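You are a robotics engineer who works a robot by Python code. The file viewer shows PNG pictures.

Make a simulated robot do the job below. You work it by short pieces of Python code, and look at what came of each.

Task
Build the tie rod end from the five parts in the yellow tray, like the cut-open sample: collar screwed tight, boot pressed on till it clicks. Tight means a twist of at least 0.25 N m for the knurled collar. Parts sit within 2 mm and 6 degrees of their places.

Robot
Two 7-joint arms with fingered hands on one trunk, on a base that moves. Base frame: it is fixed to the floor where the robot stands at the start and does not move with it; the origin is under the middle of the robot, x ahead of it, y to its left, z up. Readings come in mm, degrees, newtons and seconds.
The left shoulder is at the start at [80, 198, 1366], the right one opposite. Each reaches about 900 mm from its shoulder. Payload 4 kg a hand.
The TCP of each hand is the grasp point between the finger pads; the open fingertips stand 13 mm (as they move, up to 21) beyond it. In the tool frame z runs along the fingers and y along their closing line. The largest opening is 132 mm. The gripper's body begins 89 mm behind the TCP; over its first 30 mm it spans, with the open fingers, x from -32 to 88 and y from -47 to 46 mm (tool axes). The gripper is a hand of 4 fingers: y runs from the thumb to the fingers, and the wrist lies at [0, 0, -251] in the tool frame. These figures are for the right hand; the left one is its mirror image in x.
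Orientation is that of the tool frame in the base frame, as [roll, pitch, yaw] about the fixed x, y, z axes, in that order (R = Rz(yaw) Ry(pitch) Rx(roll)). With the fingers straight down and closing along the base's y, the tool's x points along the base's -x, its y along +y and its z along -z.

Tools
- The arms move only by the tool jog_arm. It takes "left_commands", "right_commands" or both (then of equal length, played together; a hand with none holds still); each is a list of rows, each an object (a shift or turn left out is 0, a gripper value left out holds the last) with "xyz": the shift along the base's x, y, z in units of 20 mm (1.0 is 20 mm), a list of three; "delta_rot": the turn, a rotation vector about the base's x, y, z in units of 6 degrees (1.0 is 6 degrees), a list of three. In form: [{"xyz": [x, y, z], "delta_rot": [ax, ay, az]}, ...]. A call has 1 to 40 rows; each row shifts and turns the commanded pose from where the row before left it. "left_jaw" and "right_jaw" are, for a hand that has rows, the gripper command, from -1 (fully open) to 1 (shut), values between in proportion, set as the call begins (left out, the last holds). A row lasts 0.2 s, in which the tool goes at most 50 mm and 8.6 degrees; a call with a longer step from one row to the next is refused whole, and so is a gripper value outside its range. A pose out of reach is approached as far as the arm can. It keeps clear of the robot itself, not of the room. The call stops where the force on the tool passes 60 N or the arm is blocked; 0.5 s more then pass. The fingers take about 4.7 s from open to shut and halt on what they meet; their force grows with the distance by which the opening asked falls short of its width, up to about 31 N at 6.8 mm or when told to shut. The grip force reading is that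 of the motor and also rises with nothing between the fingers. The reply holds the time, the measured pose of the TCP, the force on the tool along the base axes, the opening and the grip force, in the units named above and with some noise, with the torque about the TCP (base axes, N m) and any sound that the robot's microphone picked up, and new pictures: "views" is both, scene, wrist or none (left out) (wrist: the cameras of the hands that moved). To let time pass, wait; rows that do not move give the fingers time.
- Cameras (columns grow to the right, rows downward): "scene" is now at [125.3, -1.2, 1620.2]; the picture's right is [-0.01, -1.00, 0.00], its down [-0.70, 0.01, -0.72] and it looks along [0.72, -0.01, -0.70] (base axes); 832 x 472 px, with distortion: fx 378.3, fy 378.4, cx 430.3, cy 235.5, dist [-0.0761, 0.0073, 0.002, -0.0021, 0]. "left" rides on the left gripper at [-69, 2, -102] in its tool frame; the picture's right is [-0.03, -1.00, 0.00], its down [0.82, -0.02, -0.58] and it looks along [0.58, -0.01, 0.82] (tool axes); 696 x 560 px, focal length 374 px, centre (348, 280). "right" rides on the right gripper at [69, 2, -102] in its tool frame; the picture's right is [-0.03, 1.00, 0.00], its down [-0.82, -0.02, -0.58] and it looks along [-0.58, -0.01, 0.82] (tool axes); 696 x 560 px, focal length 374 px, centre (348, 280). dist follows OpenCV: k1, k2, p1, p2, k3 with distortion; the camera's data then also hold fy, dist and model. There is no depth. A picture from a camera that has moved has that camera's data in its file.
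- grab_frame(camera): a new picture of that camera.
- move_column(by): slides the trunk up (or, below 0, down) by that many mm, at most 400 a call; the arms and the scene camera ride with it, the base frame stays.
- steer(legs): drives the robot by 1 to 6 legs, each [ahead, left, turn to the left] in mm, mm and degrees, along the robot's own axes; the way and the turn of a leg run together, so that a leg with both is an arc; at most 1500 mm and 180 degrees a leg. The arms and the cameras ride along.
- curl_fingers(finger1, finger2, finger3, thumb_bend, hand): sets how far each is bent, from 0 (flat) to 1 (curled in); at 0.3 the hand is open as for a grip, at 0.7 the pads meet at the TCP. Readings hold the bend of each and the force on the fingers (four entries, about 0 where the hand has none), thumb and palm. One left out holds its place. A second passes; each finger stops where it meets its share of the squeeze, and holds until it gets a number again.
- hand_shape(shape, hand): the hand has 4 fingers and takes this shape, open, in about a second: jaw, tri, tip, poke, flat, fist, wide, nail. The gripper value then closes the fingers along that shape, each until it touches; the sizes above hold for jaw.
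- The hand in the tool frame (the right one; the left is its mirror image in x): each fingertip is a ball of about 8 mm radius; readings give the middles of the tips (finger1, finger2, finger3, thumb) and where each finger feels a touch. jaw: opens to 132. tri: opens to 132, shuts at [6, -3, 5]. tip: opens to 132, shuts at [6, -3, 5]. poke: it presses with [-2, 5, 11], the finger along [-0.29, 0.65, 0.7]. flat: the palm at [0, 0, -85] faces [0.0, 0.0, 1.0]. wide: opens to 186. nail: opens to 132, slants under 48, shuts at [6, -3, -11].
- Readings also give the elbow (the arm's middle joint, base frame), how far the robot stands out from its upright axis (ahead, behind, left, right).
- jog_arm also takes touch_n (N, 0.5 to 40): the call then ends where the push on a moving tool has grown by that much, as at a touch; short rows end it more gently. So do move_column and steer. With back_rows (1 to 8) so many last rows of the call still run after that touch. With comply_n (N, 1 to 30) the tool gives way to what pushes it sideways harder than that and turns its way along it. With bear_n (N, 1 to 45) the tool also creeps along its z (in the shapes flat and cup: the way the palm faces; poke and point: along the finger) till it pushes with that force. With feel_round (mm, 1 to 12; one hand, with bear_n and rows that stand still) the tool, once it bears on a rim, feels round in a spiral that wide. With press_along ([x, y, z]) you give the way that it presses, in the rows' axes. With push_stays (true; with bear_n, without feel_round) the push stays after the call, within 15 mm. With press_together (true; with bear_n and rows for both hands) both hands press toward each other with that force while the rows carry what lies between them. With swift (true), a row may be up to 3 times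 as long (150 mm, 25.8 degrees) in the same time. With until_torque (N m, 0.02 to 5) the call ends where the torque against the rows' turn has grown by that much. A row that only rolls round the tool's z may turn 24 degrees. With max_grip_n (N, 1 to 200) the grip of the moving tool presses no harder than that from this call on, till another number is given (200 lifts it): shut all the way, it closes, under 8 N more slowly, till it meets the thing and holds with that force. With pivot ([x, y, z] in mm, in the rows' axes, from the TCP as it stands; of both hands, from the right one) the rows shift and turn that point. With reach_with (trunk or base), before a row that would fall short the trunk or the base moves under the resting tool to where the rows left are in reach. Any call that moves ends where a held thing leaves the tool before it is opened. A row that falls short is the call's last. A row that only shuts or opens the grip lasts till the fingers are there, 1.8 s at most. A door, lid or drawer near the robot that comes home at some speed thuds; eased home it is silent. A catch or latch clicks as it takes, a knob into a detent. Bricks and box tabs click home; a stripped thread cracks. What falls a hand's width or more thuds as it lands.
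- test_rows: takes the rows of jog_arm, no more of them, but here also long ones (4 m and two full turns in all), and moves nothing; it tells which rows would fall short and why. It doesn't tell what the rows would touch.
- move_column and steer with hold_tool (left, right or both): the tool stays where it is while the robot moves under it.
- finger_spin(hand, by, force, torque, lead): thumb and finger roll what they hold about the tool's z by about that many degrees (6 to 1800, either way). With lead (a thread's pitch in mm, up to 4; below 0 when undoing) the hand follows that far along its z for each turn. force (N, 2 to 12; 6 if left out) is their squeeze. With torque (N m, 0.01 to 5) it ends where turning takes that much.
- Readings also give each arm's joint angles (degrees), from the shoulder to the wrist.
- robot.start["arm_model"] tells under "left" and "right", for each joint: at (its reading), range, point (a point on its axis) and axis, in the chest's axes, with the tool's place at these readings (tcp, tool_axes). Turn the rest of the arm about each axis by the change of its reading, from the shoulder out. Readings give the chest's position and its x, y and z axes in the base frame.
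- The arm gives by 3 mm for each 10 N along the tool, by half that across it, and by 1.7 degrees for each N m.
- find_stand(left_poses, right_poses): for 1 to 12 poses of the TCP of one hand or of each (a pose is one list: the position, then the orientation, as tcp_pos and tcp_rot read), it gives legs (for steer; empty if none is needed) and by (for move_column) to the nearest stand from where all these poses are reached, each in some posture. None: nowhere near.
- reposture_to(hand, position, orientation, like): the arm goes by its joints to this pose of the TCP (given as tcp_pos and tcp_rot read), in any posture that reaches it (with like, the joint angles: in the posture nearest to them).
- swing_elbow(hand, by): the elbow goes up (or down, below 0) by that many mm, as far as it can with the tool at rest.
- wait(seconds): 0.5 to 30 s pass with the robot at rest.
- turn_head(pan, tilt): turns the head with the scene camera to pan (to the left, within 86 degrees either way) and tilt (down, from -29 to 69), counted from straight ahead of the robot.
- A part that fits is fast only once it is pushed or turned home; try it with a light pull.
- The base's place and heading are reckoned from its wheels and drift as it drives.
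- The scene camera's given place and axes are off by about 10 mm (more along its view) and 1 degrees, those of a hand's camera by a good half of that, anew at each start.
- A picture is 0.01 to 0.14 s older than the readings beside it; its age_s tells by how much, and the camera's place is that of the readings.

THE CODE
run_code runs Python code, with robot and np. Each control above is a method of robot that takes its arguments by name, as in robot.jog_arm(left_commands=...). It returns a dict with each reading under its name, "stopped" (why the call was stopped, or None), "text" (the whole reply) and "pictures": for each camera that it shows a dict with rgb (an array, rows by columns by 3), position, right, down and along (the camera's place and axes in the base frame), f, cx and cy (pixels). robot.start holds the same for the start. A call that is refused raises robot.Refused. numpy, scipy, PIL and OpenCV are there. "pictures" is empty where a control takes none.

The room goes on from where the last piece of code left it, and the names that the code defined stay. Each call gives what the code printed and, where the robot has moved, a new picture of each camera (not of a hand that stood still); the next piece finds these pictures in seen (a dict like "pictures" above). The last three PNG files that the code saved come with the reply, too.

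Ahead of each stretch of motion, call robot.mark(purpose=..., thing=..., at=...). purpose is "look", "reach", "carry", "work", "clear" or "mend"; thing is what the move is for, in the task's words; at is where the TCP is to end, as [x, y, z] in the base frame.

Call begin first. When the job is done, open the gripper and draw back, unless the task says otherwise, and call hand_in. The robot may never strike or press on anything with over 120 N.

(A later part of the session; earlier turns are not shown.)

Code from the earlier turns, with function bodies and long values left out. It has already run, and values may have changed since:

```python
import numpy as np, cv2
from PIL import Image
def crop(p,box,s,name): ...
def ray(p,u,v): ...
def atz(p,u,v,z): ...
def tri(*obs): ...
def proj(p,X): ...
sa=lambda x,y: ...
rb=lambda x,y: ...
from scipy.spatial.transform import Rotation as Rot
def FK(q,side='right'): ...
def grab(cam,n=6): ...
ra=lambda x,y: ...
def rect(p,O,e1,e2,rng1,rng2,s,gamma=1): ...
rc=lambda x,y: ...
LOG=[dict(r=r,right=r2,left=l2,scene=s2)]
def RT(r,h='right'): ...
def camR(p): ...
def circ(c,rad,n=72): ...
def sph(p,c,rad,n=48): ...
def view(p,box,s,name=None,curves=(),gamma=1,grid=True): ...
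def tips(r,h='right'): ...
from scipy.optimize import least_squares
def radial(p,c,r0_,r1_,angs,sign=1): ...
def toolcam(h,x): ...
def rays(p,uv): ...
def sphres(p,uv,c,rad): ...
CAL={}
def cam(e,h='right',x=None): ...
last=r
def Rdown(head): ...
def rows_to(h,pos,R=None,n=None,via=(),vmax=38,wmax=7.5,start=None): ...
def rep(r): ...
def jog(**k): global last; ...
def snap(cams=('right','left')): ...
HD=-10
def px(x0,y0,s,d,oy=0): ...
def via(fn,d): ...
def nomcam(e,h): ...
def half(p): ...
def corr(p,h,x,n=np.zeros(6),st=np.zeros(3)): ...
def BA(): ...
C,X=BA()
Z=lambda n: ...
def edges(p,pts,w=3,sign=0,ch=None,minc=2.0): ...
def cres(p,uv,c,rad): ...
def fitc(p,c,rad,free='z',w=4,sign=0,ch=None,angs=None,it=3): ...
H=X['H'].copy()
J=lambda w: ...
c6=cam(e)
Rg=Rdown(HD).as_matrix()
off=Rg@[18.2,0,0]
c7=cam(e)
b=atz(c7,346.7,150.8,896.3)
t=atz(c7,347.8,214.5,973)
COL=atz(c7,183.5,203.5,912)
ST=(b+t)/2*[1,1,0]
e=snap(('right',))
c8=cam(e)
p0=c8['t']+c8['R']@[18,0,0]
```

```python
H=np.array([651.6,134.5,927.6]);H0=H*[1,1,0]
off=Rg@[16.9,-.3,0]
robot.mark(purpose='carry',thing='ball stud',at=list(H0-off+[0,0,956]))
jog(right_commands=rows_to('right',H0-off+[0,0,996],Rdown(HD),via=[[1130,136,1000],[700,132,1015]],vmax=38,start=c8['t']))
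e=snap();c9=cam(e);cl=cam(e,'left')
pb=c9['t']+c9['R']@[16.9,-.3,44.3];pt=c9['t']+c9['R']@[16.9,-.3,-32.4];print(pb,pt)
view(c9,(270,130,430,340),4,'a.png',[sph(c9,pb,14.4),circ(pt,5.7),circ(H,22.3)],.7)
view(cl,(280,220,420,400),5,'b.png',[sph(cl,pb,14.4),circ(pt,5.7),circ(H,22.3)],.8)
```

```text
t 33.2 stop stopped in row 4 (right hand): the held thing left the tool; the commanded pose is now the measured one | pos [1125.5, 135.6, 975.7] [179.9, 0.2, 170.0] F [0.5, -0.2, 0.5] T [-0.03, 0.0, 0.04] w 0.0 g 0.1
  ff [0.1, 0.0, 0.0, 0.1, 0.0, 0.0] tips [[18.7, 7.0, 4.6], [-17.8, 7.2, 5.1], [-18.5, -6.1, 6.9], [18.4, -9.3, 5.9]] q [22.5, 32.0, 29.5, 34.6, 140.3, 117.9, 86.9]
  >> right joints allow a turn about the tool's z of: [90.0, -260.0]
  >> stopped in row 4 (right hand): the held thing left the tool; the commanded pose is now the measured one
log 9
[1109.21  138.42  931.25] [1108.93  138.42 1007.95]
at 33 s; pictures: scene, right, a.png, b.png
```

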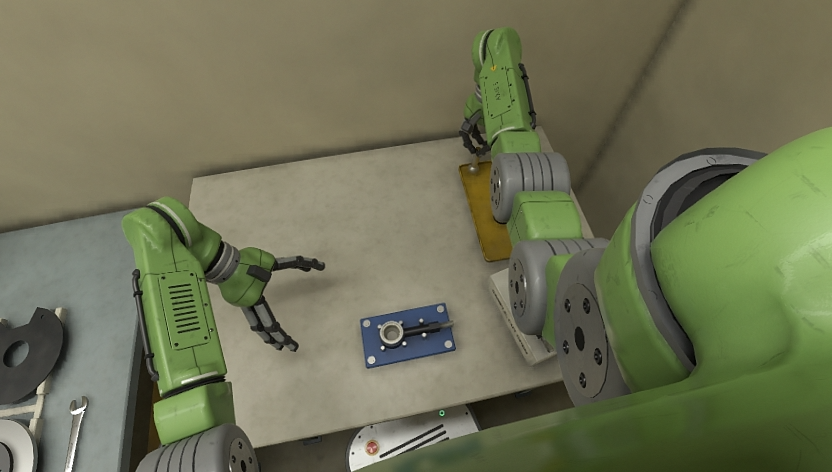

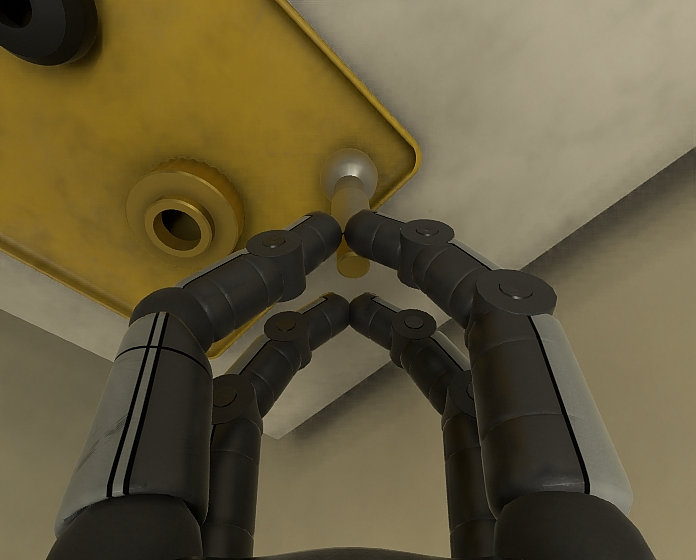

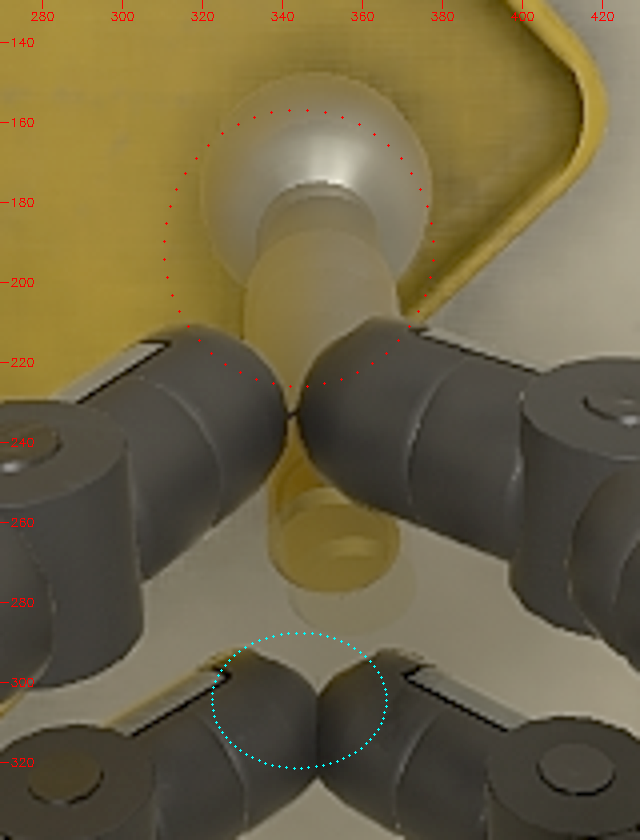

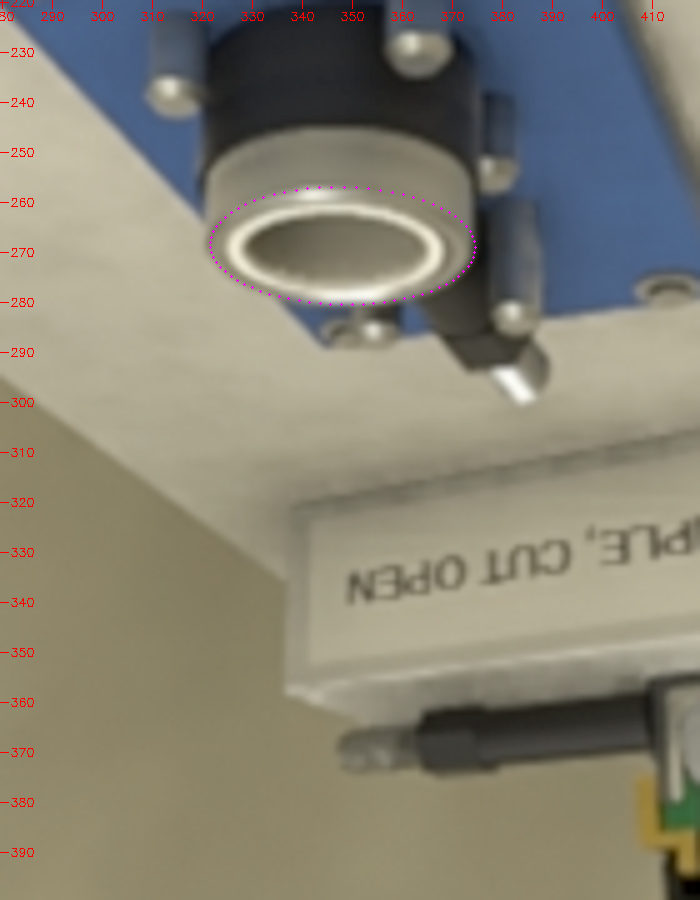

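```python
e=snap(('right','scene'));c9=cam(e)
view(c9,(270,130,430,340),5,'a.png',[],.7)
view(e['scene'],(440,110,520,200),8,'b.png',[],.8)
print(last['text'])
print(atz(c9,348.5,176,896.3),atz(c9,352.7,265.5,973))
```

```text
log 10
clock: 33.2
left_tcp_pos: [612.3, 292.3, 1009.6]
left_tcp_rot: [179.9, -30.0, -75.8]
left_ft_force: [0.5, 0.8, -0.8]
left_wrist_torque: [0.02, -0.04, 0.01]
left_grip_width: 131.7
left_gripper_force: 0.0
left_shape: jaw
left_bend: [0.3, 0.3, 0.3, 0.3]
left_finger forces: [0.0, 0.0, 0.0, 0.0, 0.1, 0.0]
left_fingertips: [[-18.0, 74.3, 4.4], [17.4, 73.9, 4.9], [17.5, -74.3, 5.3], [-18.1, -74.4, 4.7]]
left_joint angles: [-2.7, -30.4, 81.7, 50.5, 140.7, 156.3, -90.3]
left_elbow: [367.9, 191.4, 1203.3]
right_tcp_pos: [1125.5, 135.6, 975.7]
right_tcp_rot: [179.9, 0.2, 170.0]
right_ft_force: [0.5, -0.2, 0.5]
right_wrist_torque: [-0.03, 0.0, 0.04]
right_grip_width: 0.0
right_gripper_force: 0.1
right_shape: jaw
right_bend: [0.7, 0.7, 0.7, 0.69]
right_finger forces: [0.1, 0.0, 0.0, 0.1, 0.0, 0.0]
right_fingertips: [[18.7, 7.0, 4.6], [-17.8, 7.2, 5.1], [-18.5, -6.1, 6.9], [18.4, -9.3, 5.9]]
right_joint angles: [22.5, 32.0, 29.5, 34.6, 140.3, 117.9, 86.9]
right_elbow: [846.1, -3.3, 1234.4]
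right joints allow a turn about the tool's z of: [90.0, -260.0]
trunk travel left (down, up): [-832.0, 8.0]
robot x, y, heading: [424.9, -50.9, 49.1]
stands out: [660.0, 275.0, 275.0, 470.0]
chest position: [420.4, -46.4, 1423.1]
chest axes: [[0.6545, 0.756, -0.0021], [-0.756, 0.6545, 0.0006], [0.0019, 0.0012, 1.0]]
head pan, tilt: [-25.1, 62.0]
stopped in row 4 (right hand): the held thing left the tool; the commanded pose is now the measured one
[1115.08  139.52  896.3 ] [1119.84  139.28  973.  ]
at 33 s; pictures: a.png, b.png
```

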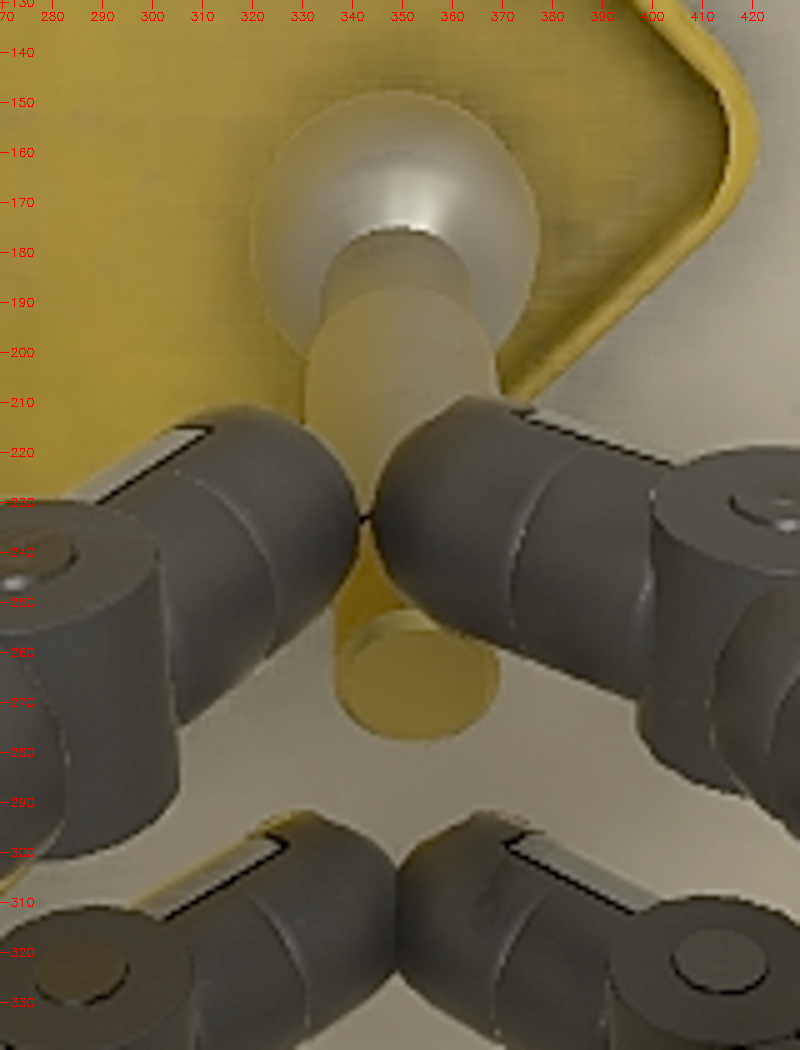

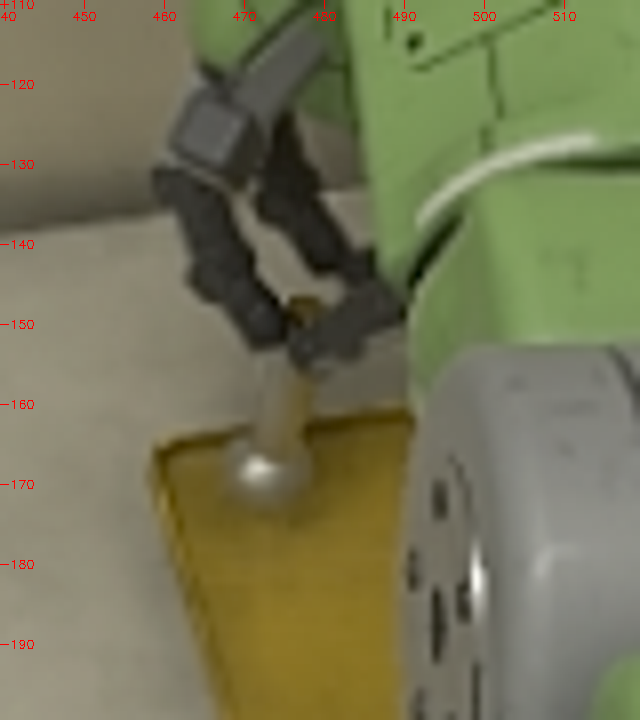

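```python
robot.mark(purpose='mend',thing='ball stud',at=[1133,136,935])
jog(right_commands=Z(1),right_jaw=J(26))
e=snap(('right',));c9=cam(e)
view(c9,(290,130,410,300),6,'a.png',[],.7)
print(LOG[8]['r']['right_bend'],LOG[3]['r']['right_bend'],last['right_bend'])
```

```text
t 34.2 stop None | pos [1126.0, 135.8, 975.4] [180.0, 0.1, 170.0] F [0.1, 0.1, -0.6] T [0.03, 0.02, -0.01] w 24.3 g 0.0
  ff [0.1, 0.1, 0.1, 0.1, 0.1, 0.0] tips [[18.1, 21.0, 4.5], [-18.0, 20.3, 4.5], [-18.3, -21.4, 5.0], [17.4, -21.5, 5.8]] q [22.5, 32.3, 29.3, 34.4, 140.3, 117.9, 86.9]
  >> left_mean force: [0.06, -0.31, 0.01]
  >> right_mean force: [0.0, -0.02, 0.13]
  >> right joints allow a turn about the tool's z of: [90.0, -260.0]
log 11
[0.67, 0.71, 0.71, 0.65] [0.67, 0.66, 0.67, 0.66] [0.62, 0.62, 0.62, 0.63]
at 34 s; pictures: scene, right, a.png
```

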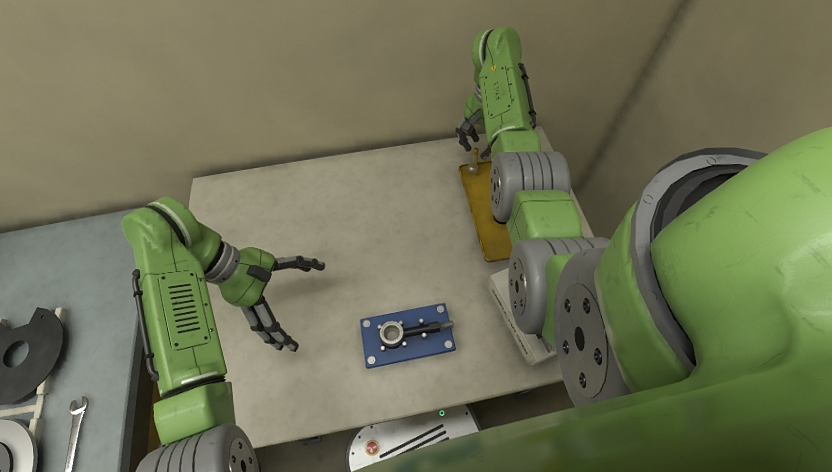

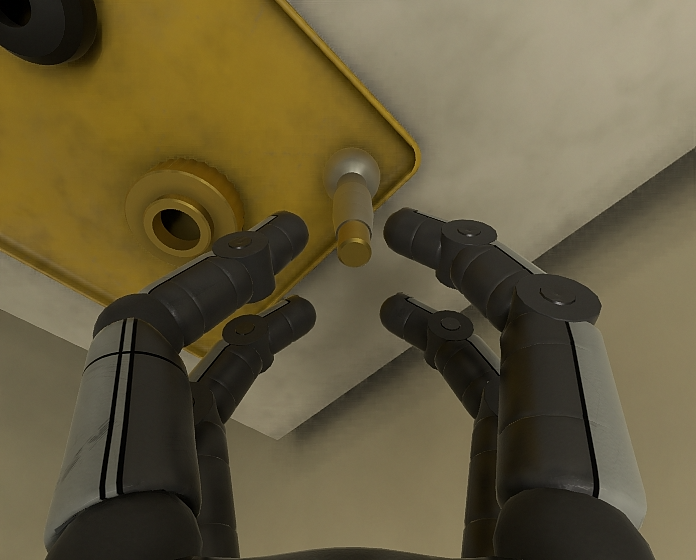

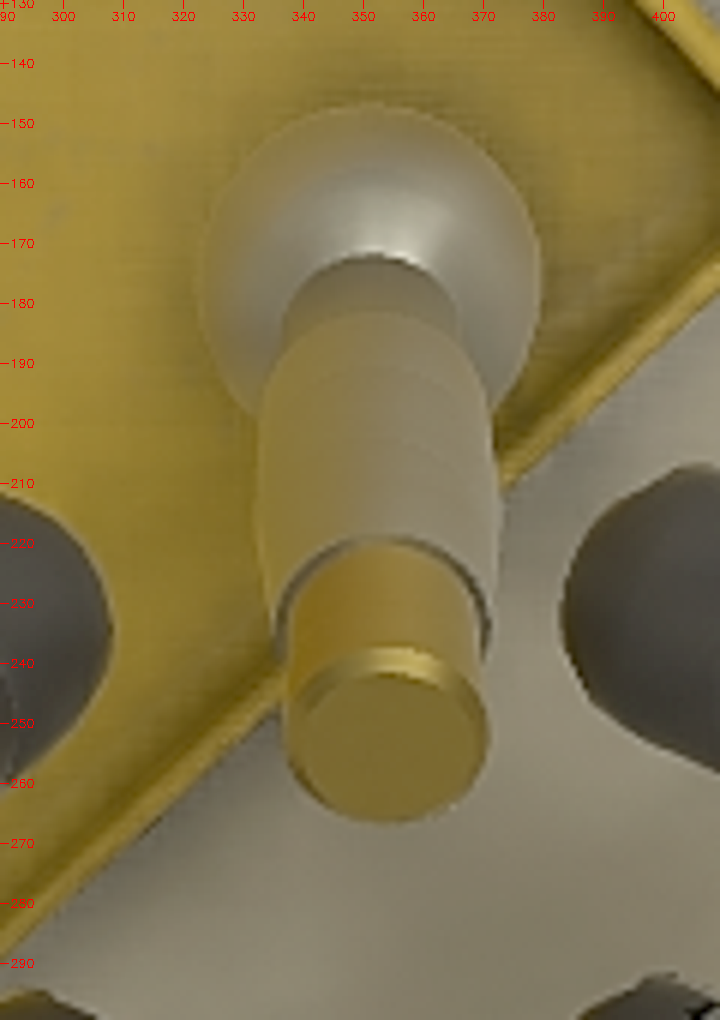

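```python
b=atz(c9,351,175.3,896.3);t=atz(c9,353.7,254,973);print(b,t,c9['t'])
ST=(b+t)/2*[1,1,0];off=Rg@[18.0,0,0]
jog(right_commands=rows_to('right',ST-off+[0,0,938],Rdown(HD),n=5,via=[ST-off+[0,0,962]],start=c9['t']))
e=snap(('right',));c8=cam(e)
p0=c8['t']+c8['R']@[18,0,0];p0[2]=0
view(c8,(290,145,410,335),6,'a.png',[sph(c8,p0+[0,0,896.3],14.6),circ(p0+[0,0,973],5.)],.7)
```

```text
[1113.9   141.07  896.3 ] [1114.09  140.87  973.  ] [1125.08  136.08  974.87]
t 35.6 stop None | pos [1130.7, 138.9, 937.5] [-180.0, 0.0, 169.9] F [0.0, -0.4, -0.5] T [-0.02, 0.03, -0.01] w 24.6 g 0.0
  ff [0.0, 0.0, 0.0, 0.0, 0.1, 0.0] tips [[18.1, 21.0, 4.5], [-18.0, 20.3, 4.5], [-18.3, -21.4, 5.0], [17.4, -21.5, 5.8]] q [22.6, 37.3, 20.4, 31.9, 145.1, 108.7, 91.6]
  >> right joints allow a turn about the tool's z of: [80.0, -270.0]
log 12
at 36 s; pictures: scene, right, a.png
```

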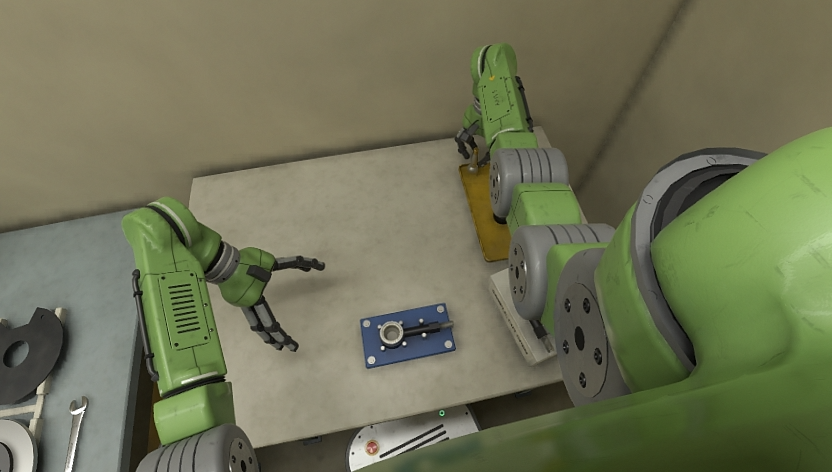

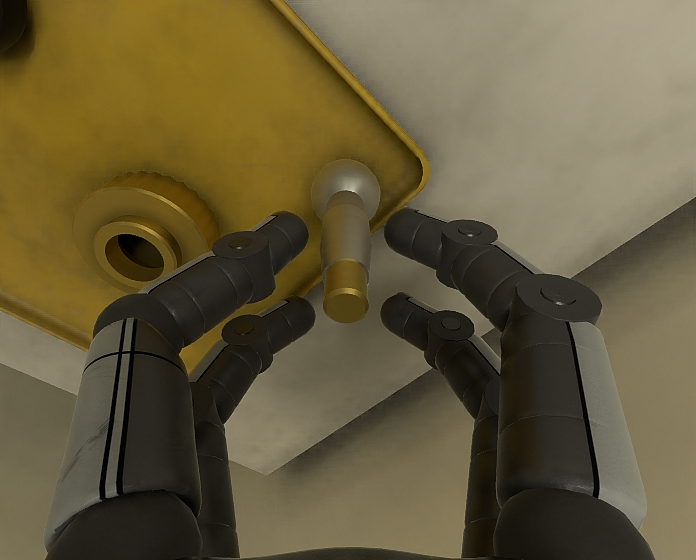

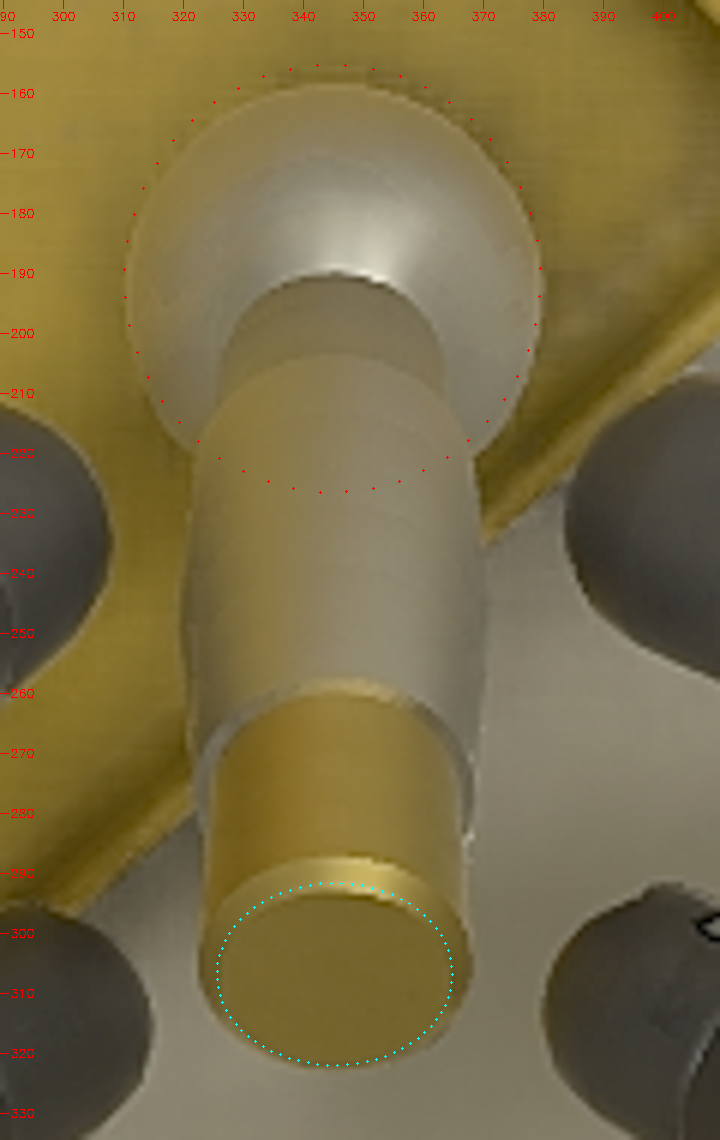

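```python
def g1(c='right'): return robot.grab_frame(camera=c)['pictures'][c]
jog(right_commands=[{'xyz':[.035,-.006,0]}],max_grip_n=14);f0=g1()
last=robot.curl_fingers(hand='right',finger1=.75,thumb_bend=.75,finger2=.66,finger3=.66);rep(last);print(last['right_bend']);f1=g1()
jog(right_commands=[{'xyz':[0,0,.1]}]*2+Z(2));f2=g1()
Image.fromarray(np.hstack([view(f,(295,145,395,335),4.5,None,[],.7) for f in (f0,f1,f2)])).save('a.png')
```

```text
t 36.3 stop None | pos [1134.5, 137.4, 939.1] [-180.0, 0.1, 169.9] F [0.4, 0.6, -0.3] T [0.01, 0.0, -0.01] w 24.6 g 0.2
  ff [0.1, 0.0, 0.0, 0.0, 0.0, 0.1] tips [[18.1, 21.0, 4.5], [-18.0, 20.3, 4.5], [-18.3, -21.4, 5.0], [17.4, -21.5, 5.8]] q [22.8, 38.0, 19.9, 31.5, 145.3, 108.2, 91.7]
  >> right joints allow a turn about the tool's z of: [80.0, -270.0]
t 37.4 stop None | pos [1134.4, 137.4, 939.3] [-180.0, 0.1, 169.9] F [0.4, 0.0, -1.1] T [0.01, 0.0, 0.0] w 12.4 g 7.9
  ff [8.0, 0.0, 0.0, 0.1, 8.3, 0.1] tips [[17.8, 20.9, 6.8], [-18.8, 14.8, 5.5], [-17.5, -14.3, 4.7], [19.2, -7.1, 4.3]] q [22.8, 37.9, 19.9, 31.5, 145.3, 108.3, 91.7]
  >> left_mean force: [-0.22, 0.03, 0.2]
  >> right_mean force: [0.25, -0.26, 0.13]
  >> right_touch: [[18.8, 15.5, 4.5], -, -, [19.1, -1.5, 4.4]]
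[0.62, 0.66, 0.66, 0.7]
t 38.3 stop None | pos [1131.8, 137.5, 941.5] [-180.0, 0.1, 169.9] F [-0.1, -0.5, -1.4] T [-0.03, -0.01, -0.05] w 12.5 g 7.7
  ff [7.9, 0.0, 0.0, 0.0, 7.7, 0.0] tips [[18.7, 21.5, 5.1], [-18.8, 14.8, 5.5], [-17.5, -14.3, 4.7], [19.2, -7.1, 4.3]] q [22.7, 36.9, 21.1, 32.2, 144.7, 109.4, 91.2]
  >> left_mean force: [0.28, 0.25, -0.33]
  >> right_mean force: [-0.37, -0.08, -1.62]
  >> right_touch: [[20.2, 15.5, 5.3], -, -, [19.6, -1.2, 5.4]]
  >> right joints allow a turn about the tool's z of: [80.0, -270.0]
at 38 s; pictures: scene, right, a.png
```

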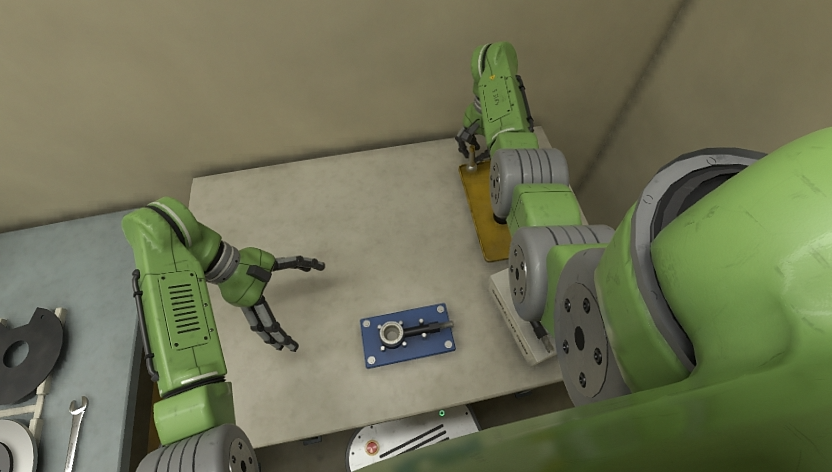

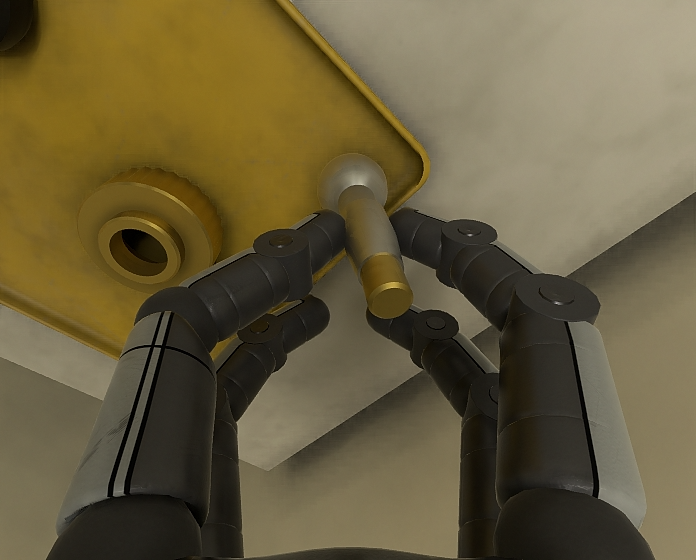

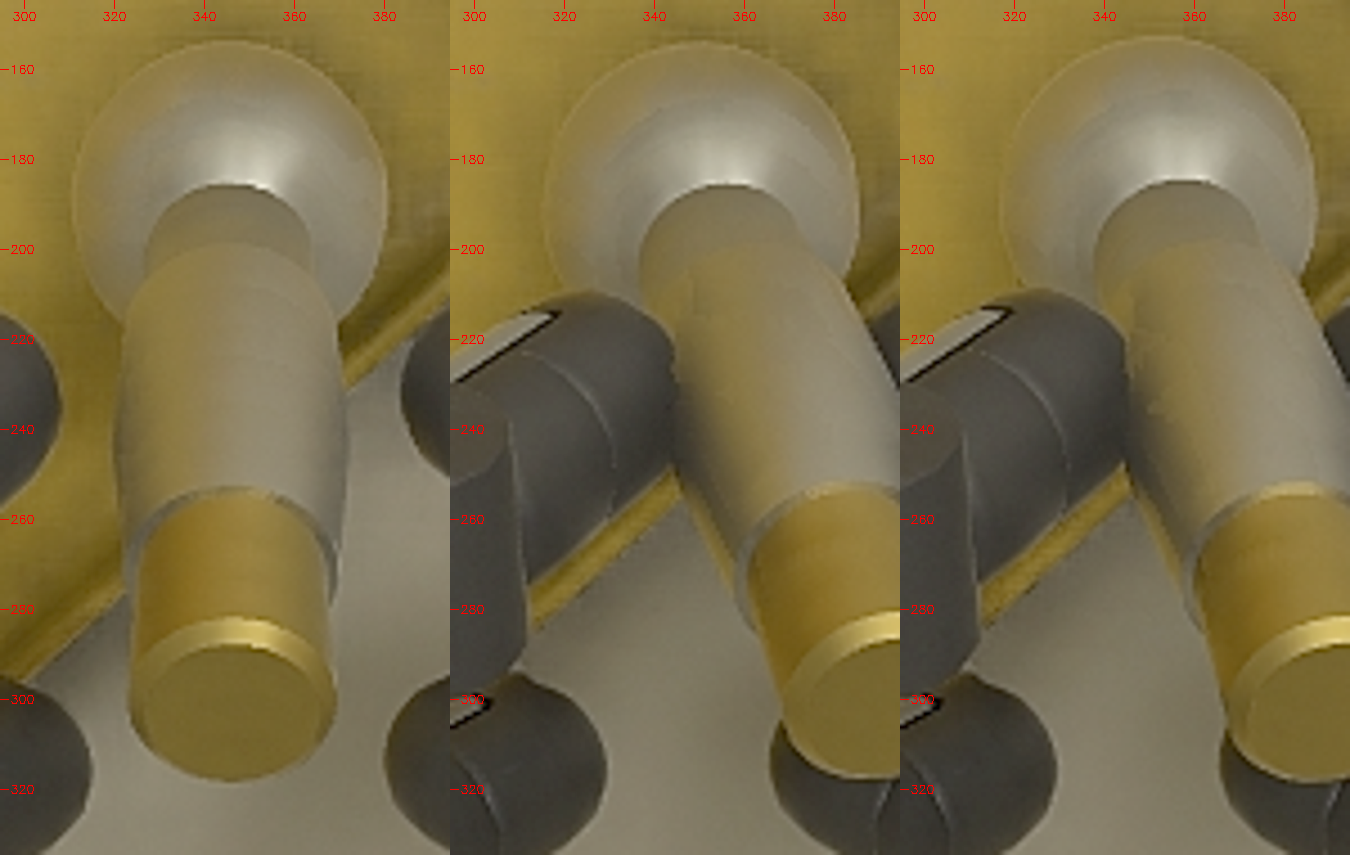

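```python
ea=snap(('right',))
last=robot.wait(seconds=1.0);rep(last)
eb=snap(('right',))
Image.fromarray(np.hstack([view(q['right'],(305,145,425,335),5.5,None,[],.7) for q in (ea,eb)])).save('a.png')
for box in [(365,280,415,322),(320,150,390,200)]:
    A,B=[q['right']['rgb'][box[1]:box[3],box[0]:box[2]].astype(np.float32).mean(2) for q in (ea,eb)]
    print(cv2.findTransformECC(A,B,np.eye(2,3,dtype=np.float32),cv2.MOTION_TRANSLATION)[1][:,2])
```

```text
log 13
t 39.3 stop None | pos [1132.0, 137.6, 941.4] [-180.0, 0.1, 169.9] F [1.3, 0.2, -2.1] T [0.0, 0.0, -0.02] w 12.5 g 7.6
  ff [8.1, 0.0, 0.0, 0.1, 7.7, 0.0] tips [[18.7, 21.5, 5.1], [-18.8, 14.8, 5.5], [-17.5, -14.3, 4.7], [19.2, -7.1, 4.3]] q [22.7, 37.0, 21.0, 32.2, 144.7, 109.4, 91.2]
  >> left_mean force: [-0.09, 0.01, 0.11]
  >> right_mean force: [-0.05, 0.04, -1.88]
  >> right_touch: [[18.8, 14.7, 4.5], -, -, [19.3, -1.0, 4.9]]
log 14
[-0.04 -0.15]
[0.01 0.02]
at 39 s; pictures: scene, a.png
```

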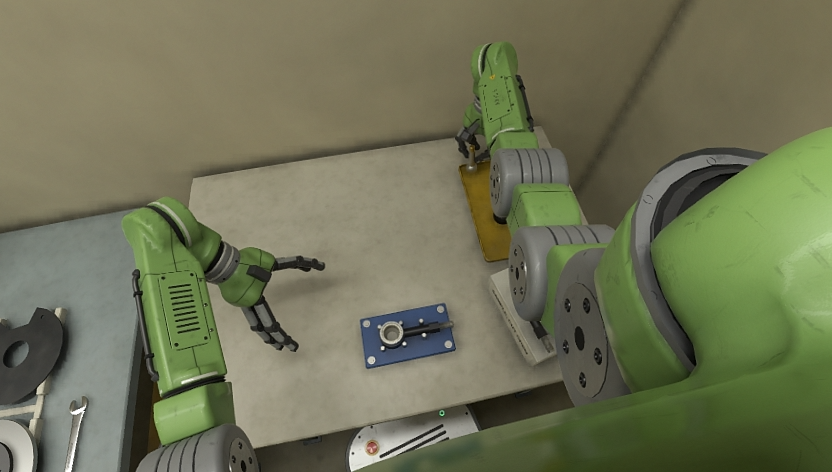

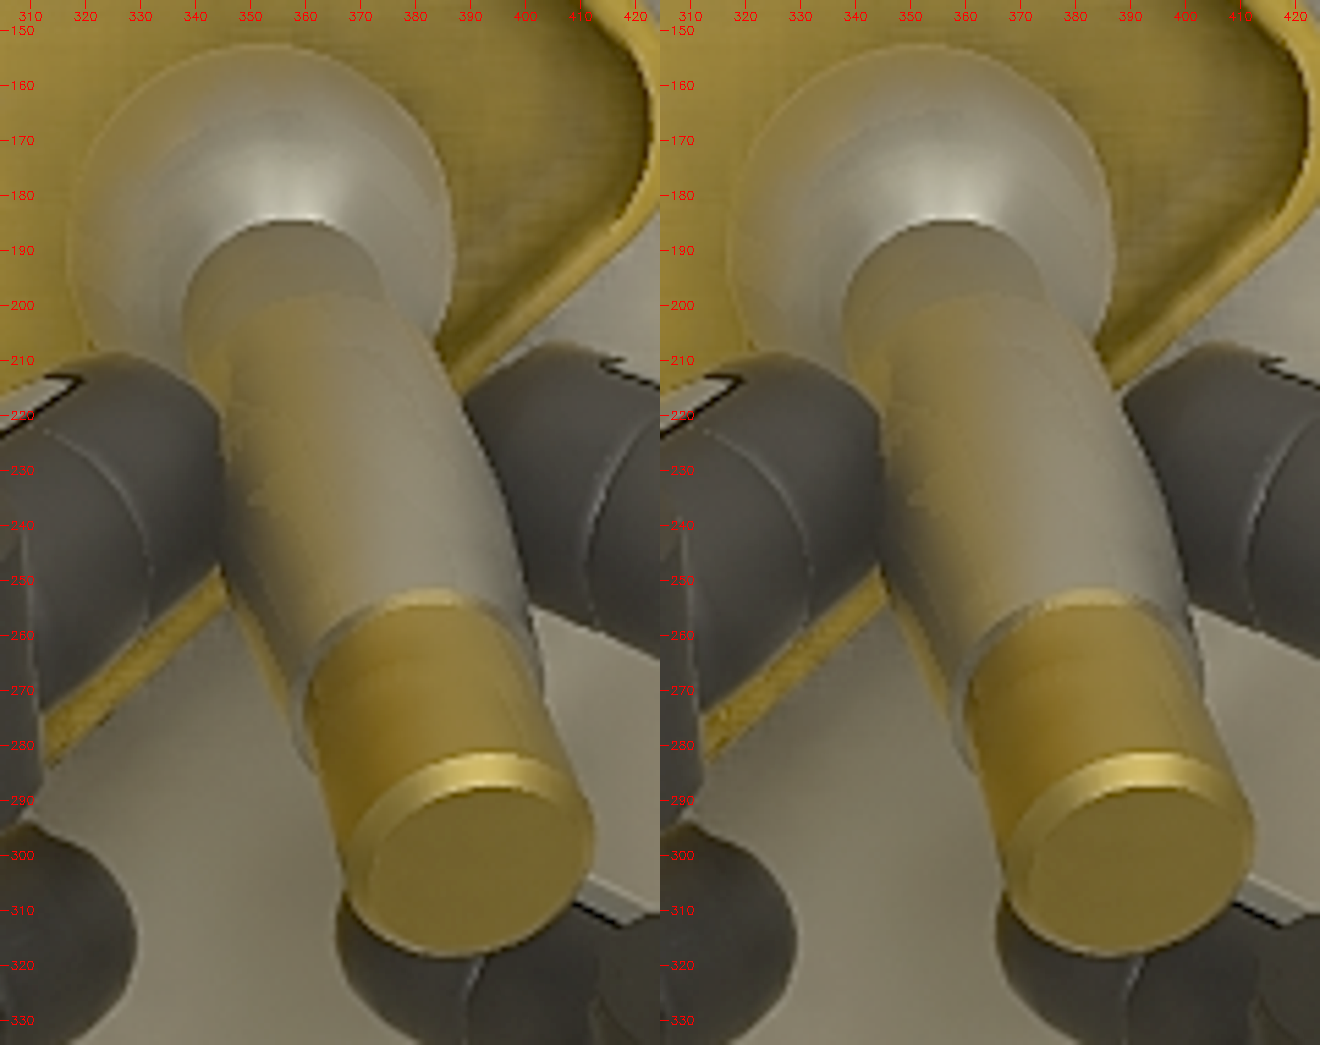

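```python
tc=toolcam('right',CAL['right'])
def studpose(ub,ut,zb):
    pb=atz(tc,*ub,zb);o,d=ray(tc,*ut)
    s=least_squares(lambda k:np.linalg.norm(o+d*k[0]-pb)-76.7,[95]).x[0];return pb,o+d*s
pb,pt=studpose((352,188.3),(389.3,302.8),42.0);ax=(pb-pt)/76.7;print(pb,pt,ax,pb-ax*(pb[2]-4.8)/ax[2])
a=Rg@ax;k=np.cross(a,[0,0,-1]);Rs=Rot.from_rotvec(k/np.linalg.norm(k)*np.arcsin(np.linalg.norm(k)))*Rdown(HD)
tg=H0+[0,0,950]-Rs.apply(pb);print(Rs.as_euler('xyz',degrees=True),tg)
p=np.array(last['right_tcp_pos'])
rr=rows_to('right',tg,Rs,via=[p+[0,0,45],tg+[60,0,8]],n=28)
t=robot.test_rows(right_commands=rr)['text'];print(t)
if t.startswith('every'):
    robot.mark(purpose='carry',thing='ball stud',at=list(tg-[0,0,38]))
    jog(right_commands=rr)
    e=snap();c9=cam(e);cl=cam(e,'left')
    Pb=c9['t']+c9['R']@pb;Pt=c9['t']+c9['R']@pt;print(Pb,Pt)
    view(c9,(280,120,440,340),4.5,'a.png',[sph(c9,Pb,14.6),circ(Pt,5),circ(H,22.3)],.7)
    view(cl,(280,220,420,410),5,'b.png',[sph(cl,Pb,14.6),circ(Pt,5),circ(H,22.3)],.8)
```

```text
[19.49  3.04 42.  ] [ 18.88  11.2  -34.26] [ 0.01 -0.11  0.99] [19.19  7.02  4.8 ]
[173.89   0.46 169.98] [669.16 123.79 991.59]
every row is in reach
right fingertips at the last pose, as now bent (base frame): [[656.0, 148.0, 989.0], [690.0, 136.0, 988.0], [685.0, 107.0, 985.0], [650.0, 121.0, 987.0]]
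t 45.8 stop None | pos [670.2, 124.2, 992.5] [173.9, 0.3, 170.0] F [0.2, 0.5, -1.9] T [-0.03, -0.05, 0.03] w 12.4 g 8.3
  ff [7.7, 0.0, 0.0, 0.0, 7.7, 0.1] tips [[18.7, 21.5, 5.1], [-18.8, 14.8, 5.5], [-17.5, -14.3, 4.7], [19.2, -7.1, 4.3]] q [-29.5, -46.8, 51.1, 111.1, 125.4, 140.6, 124.0]
  >> right_touch: [[18.8, 14.8, 4.5], -, -, [19.0, -0.6, 5.1]]
  >> right joints allow a turn about the tool's z of: [60.0, -300.0]
log 15
[652.17 134.7  950.54] [ 652.35  134.78 1027.24]
at 46 s; pictures: scene, right, a.png, b.png
```

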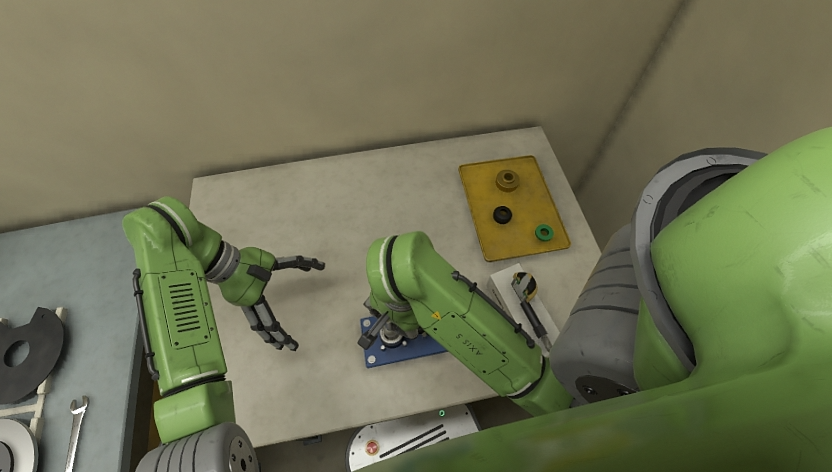

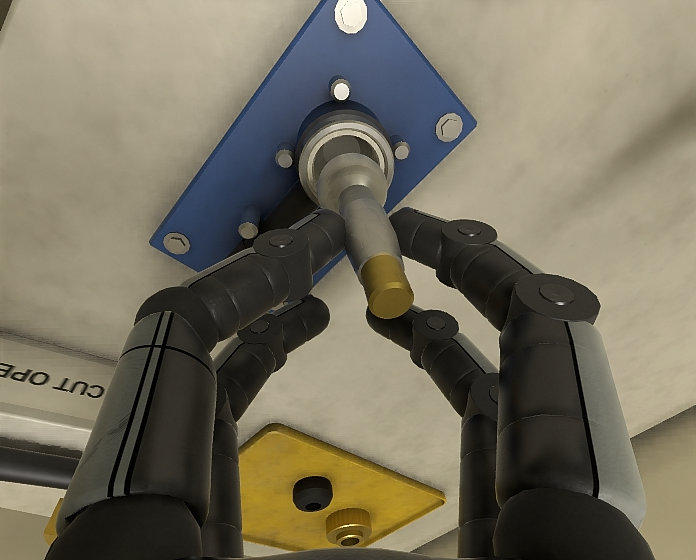

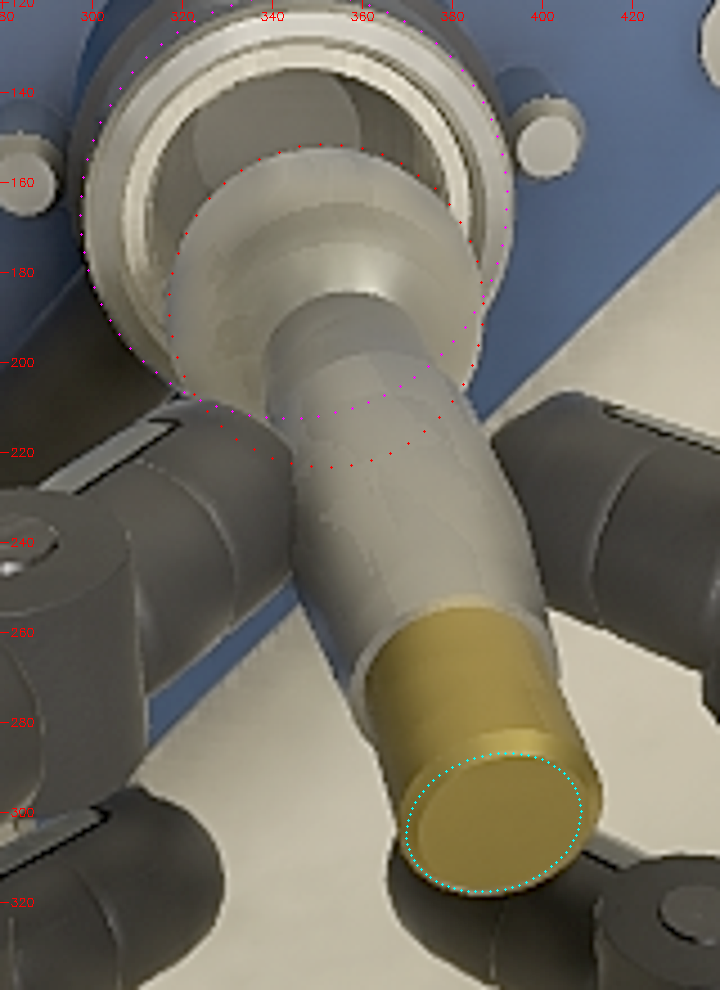

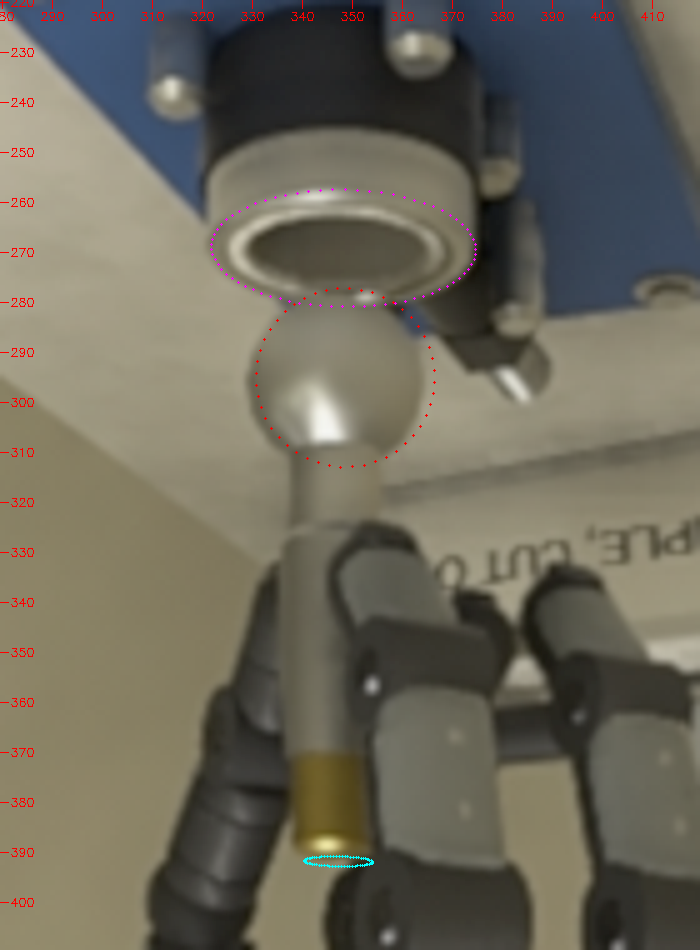

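```python
jog(right_commands=[{'xyz':[0,0,-.25]}]*6+[{'xyz':[0,0,-.12]}]*5,touch_n=4)
e=snap();c9=cam(e);cl=cam(e,'left')
Pb=c9['t']+c9['R']@pb;Pt=c9['t']+c9['R']@pt;print(Pb,Pt)
view(c9,(280,120,440,340),4.5,'a.png',[sph(c9,Pb,14.6),circ(Pt,5),circ(H,22.3)],.7)
view(cl,(280,220,420,380),5,'b.png',[sph(cl,Pb,14.6),circ(Pt,5),circ(H,22.3)],.8)
```

```text
t 48.7 stop stopped in row 11 (right hand): the force on the tool changed by as much as was asked; the commanded pose now lies on the row's line, as far along as the tool got | pos [669.4, 123.3, 953.5] [173.8, 0.3, 170.1] F [-0.2, 0.1, -0.1] T [0.0, 0.01, -0.01] w 12.3 g 8.3
  ff [8.2, 0.0, 0.1, 0.0, 8.4, 0.0] tips [[18.7, 21.5, 5.1], [-18.8, 14.8, 5.5], [-17.5, -14.3, 4.7], [18.9, -6.1, 3.4]] q [-29.4, -42.8, 41.6, 111.4, 132.3, 130.9, 130.7]
  >> right_touch: [[18.5, 15.1, 4.1], -, -, [19.1, -1.0, 5.3]]
  >> right joints allow a turn about the tool's z of: [40.0, -310.0]
  >> stopped in row 11 (right hand): the force on the tool changed by as much as was asked; the commanded pose now lies on the row's line, as far along as the tool got
log 16
[652.33 134.44 911.96] [652.5  134.37 988.66]
at 49 s; pictures: scene, right, a.png, b.png
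```

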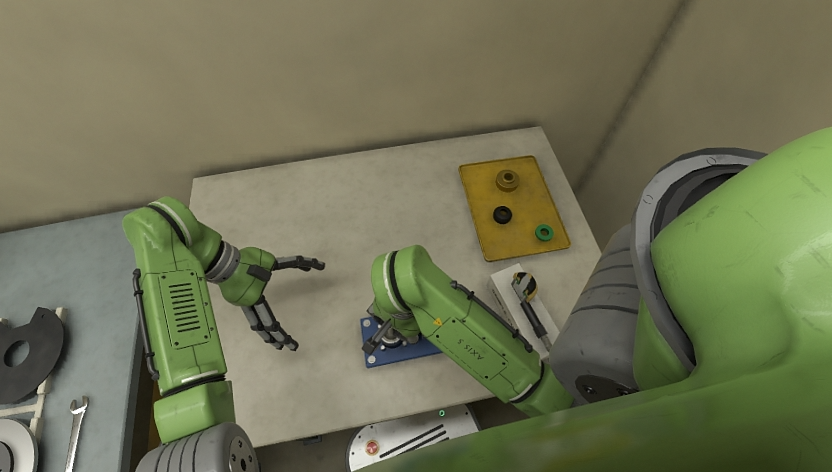

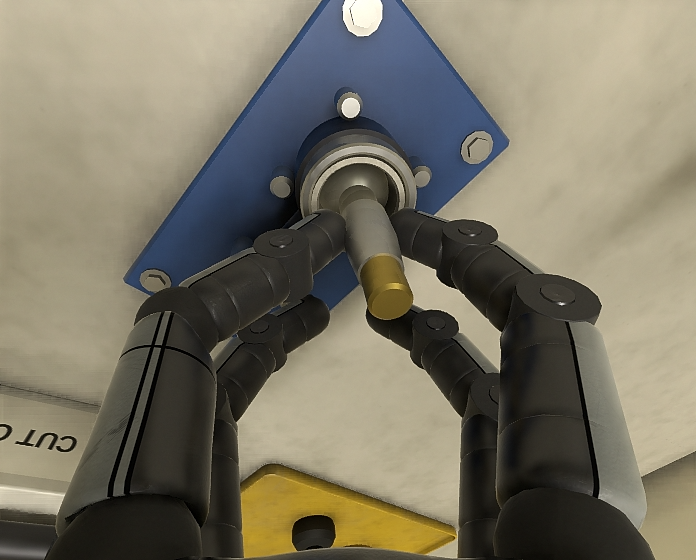

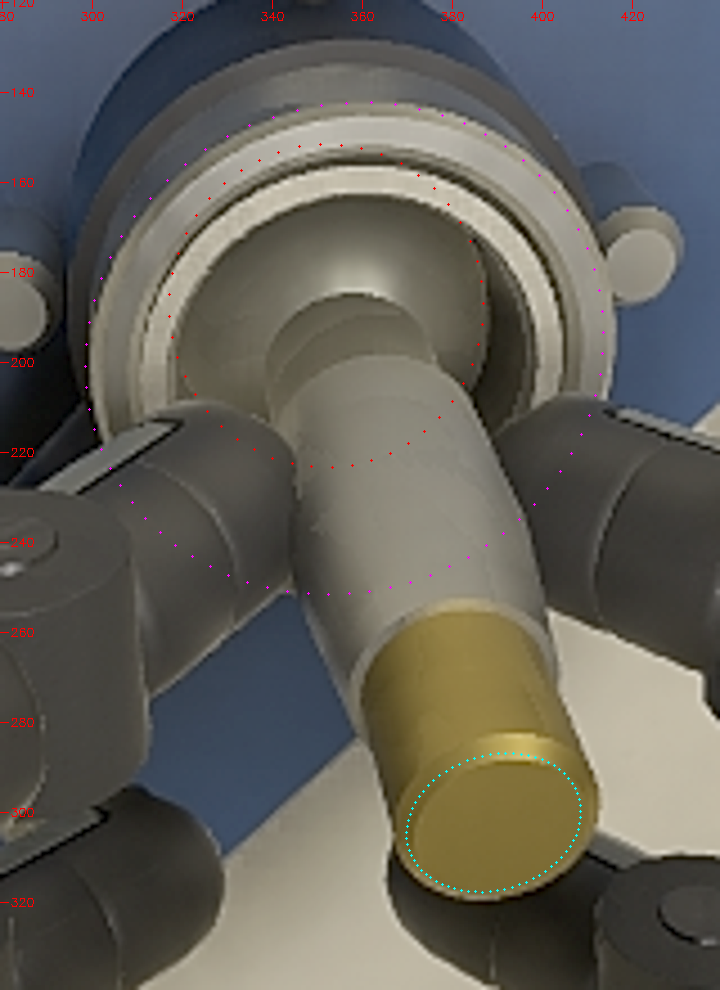

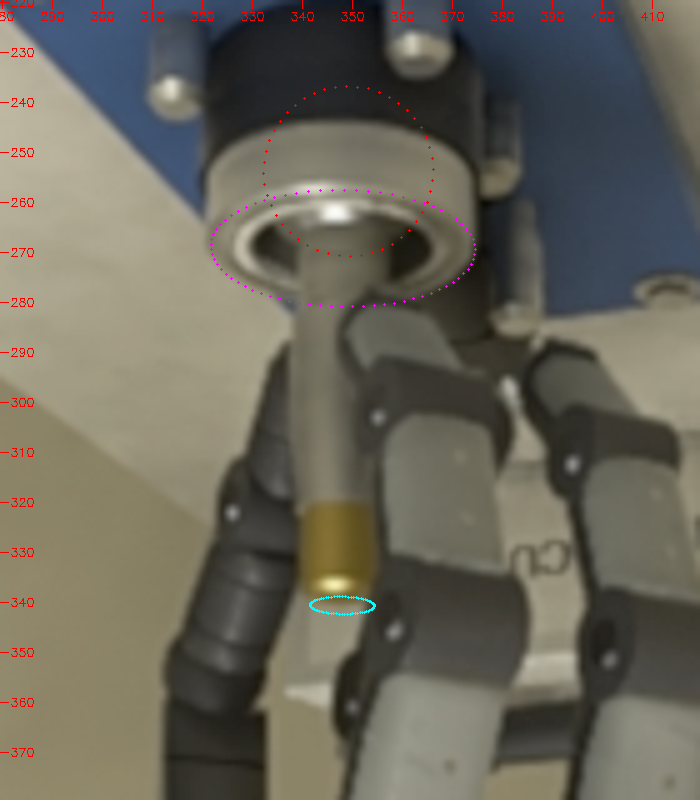

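```python
print(LOG[2]['r']['right_elbow'])
robot.mark(purpose='clear',thing='ball stud',at=[670,126,1010])
last=robot.curl_fingers(hand='right',finger1=.54,thumb_bend=.54,finger2=.54,finger3=.54);rep(last)
G=np.array([1008.3,-78,0])
if max(last['right_finger forces'])<.5:
    robot.mark(purpose='reach',thing='green ring',at=[1008.3,-78,901])
    jog(right_commands=rows_to('right',G+[0,0,945],Rdown(HD),via=[[669,127,1000],[672,128,1035],[930,110,1015],[1008,-78,985]],vmax=46),right_jaw=J(52))
    e=snap();c9=cam(e);cl=cam(e,'left')
    g,rad=fitc(c9,G+[0,0,900.4],21,'r',sign=-1,ch=[-1,1,0],angs=[(-90,70)],w=8)
    gi,radi=fitc(c9,g,10,'r',sign=0,ch=[0,1,0],w=4)
    view(c9,(260,140,440,320),5,'a.png',[circ(g,rad),circ(gi,radi)],.7)
    view(cl,(280,220,420,380),5,'b.png',[circ(H+[0,0,61],5),circ(H,22.3)],.8)
```

```text
[656.5, -108.0, 1142.4]
t 50.0 stop None | pos [669.4, 123.2, 953.6] [173.8, 0.3, 170.1] F [-1.5, 0.2, 0.7] T [0.04, -0.02, 0.0] w 52.5 g 0.0
  ff [0.0, 0.0, 0.0, 0.0, 0.0, 0.0] tips [[18.0, 33.3, 5.3], [-18.0, 31.9, 5.0], [-17.9, -33.1, 4.8], [18.2, -34.2, 4.8]] q [-29.4, -42.8, 41.6, 111.4, 132.2, 130.9, 130.7]
  >> left_mean force: [-0.37, -0.16, -0.11]
  >> right_mean force: [-0.12, -0.28, -0.05]
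t 54.6 stop None | pos [1008.8, -76.1, 944.1] [180.0, 0.3, 170.1] F [-0.1, 0.4, 0.2] T [0.0, -0.03, 0.0] w 52.7 g 0.0
  ff [0.0, 0.1, 0.0, 0.0, 0.0, 0.0] tips [[18.0, 33.3, 5.3], [-17.9, 34.1, 5.3], [-17.7, -34.8, 4.3], [18.2, -34.2, 4.8]] q [43.1, -18.8, 59.2, 62.7, 133.6, 128.9, 59.6]
  >> right joints allow a turn about the tool's z of: [120.0, -240.0]
log 17
circle [1010.55  -77.95  900.4 ] 20.82 n 34 mad 0.05 rel tcp [  2.1   -2.73 -43.43]
circle [1010.58  -77.93  900.4 ] 10.35 n 73 mad 0.0 rel tcp [  2.13  -2.7  -43.43]
at 55 s; pictures: scene, right, a.png, b.png
```

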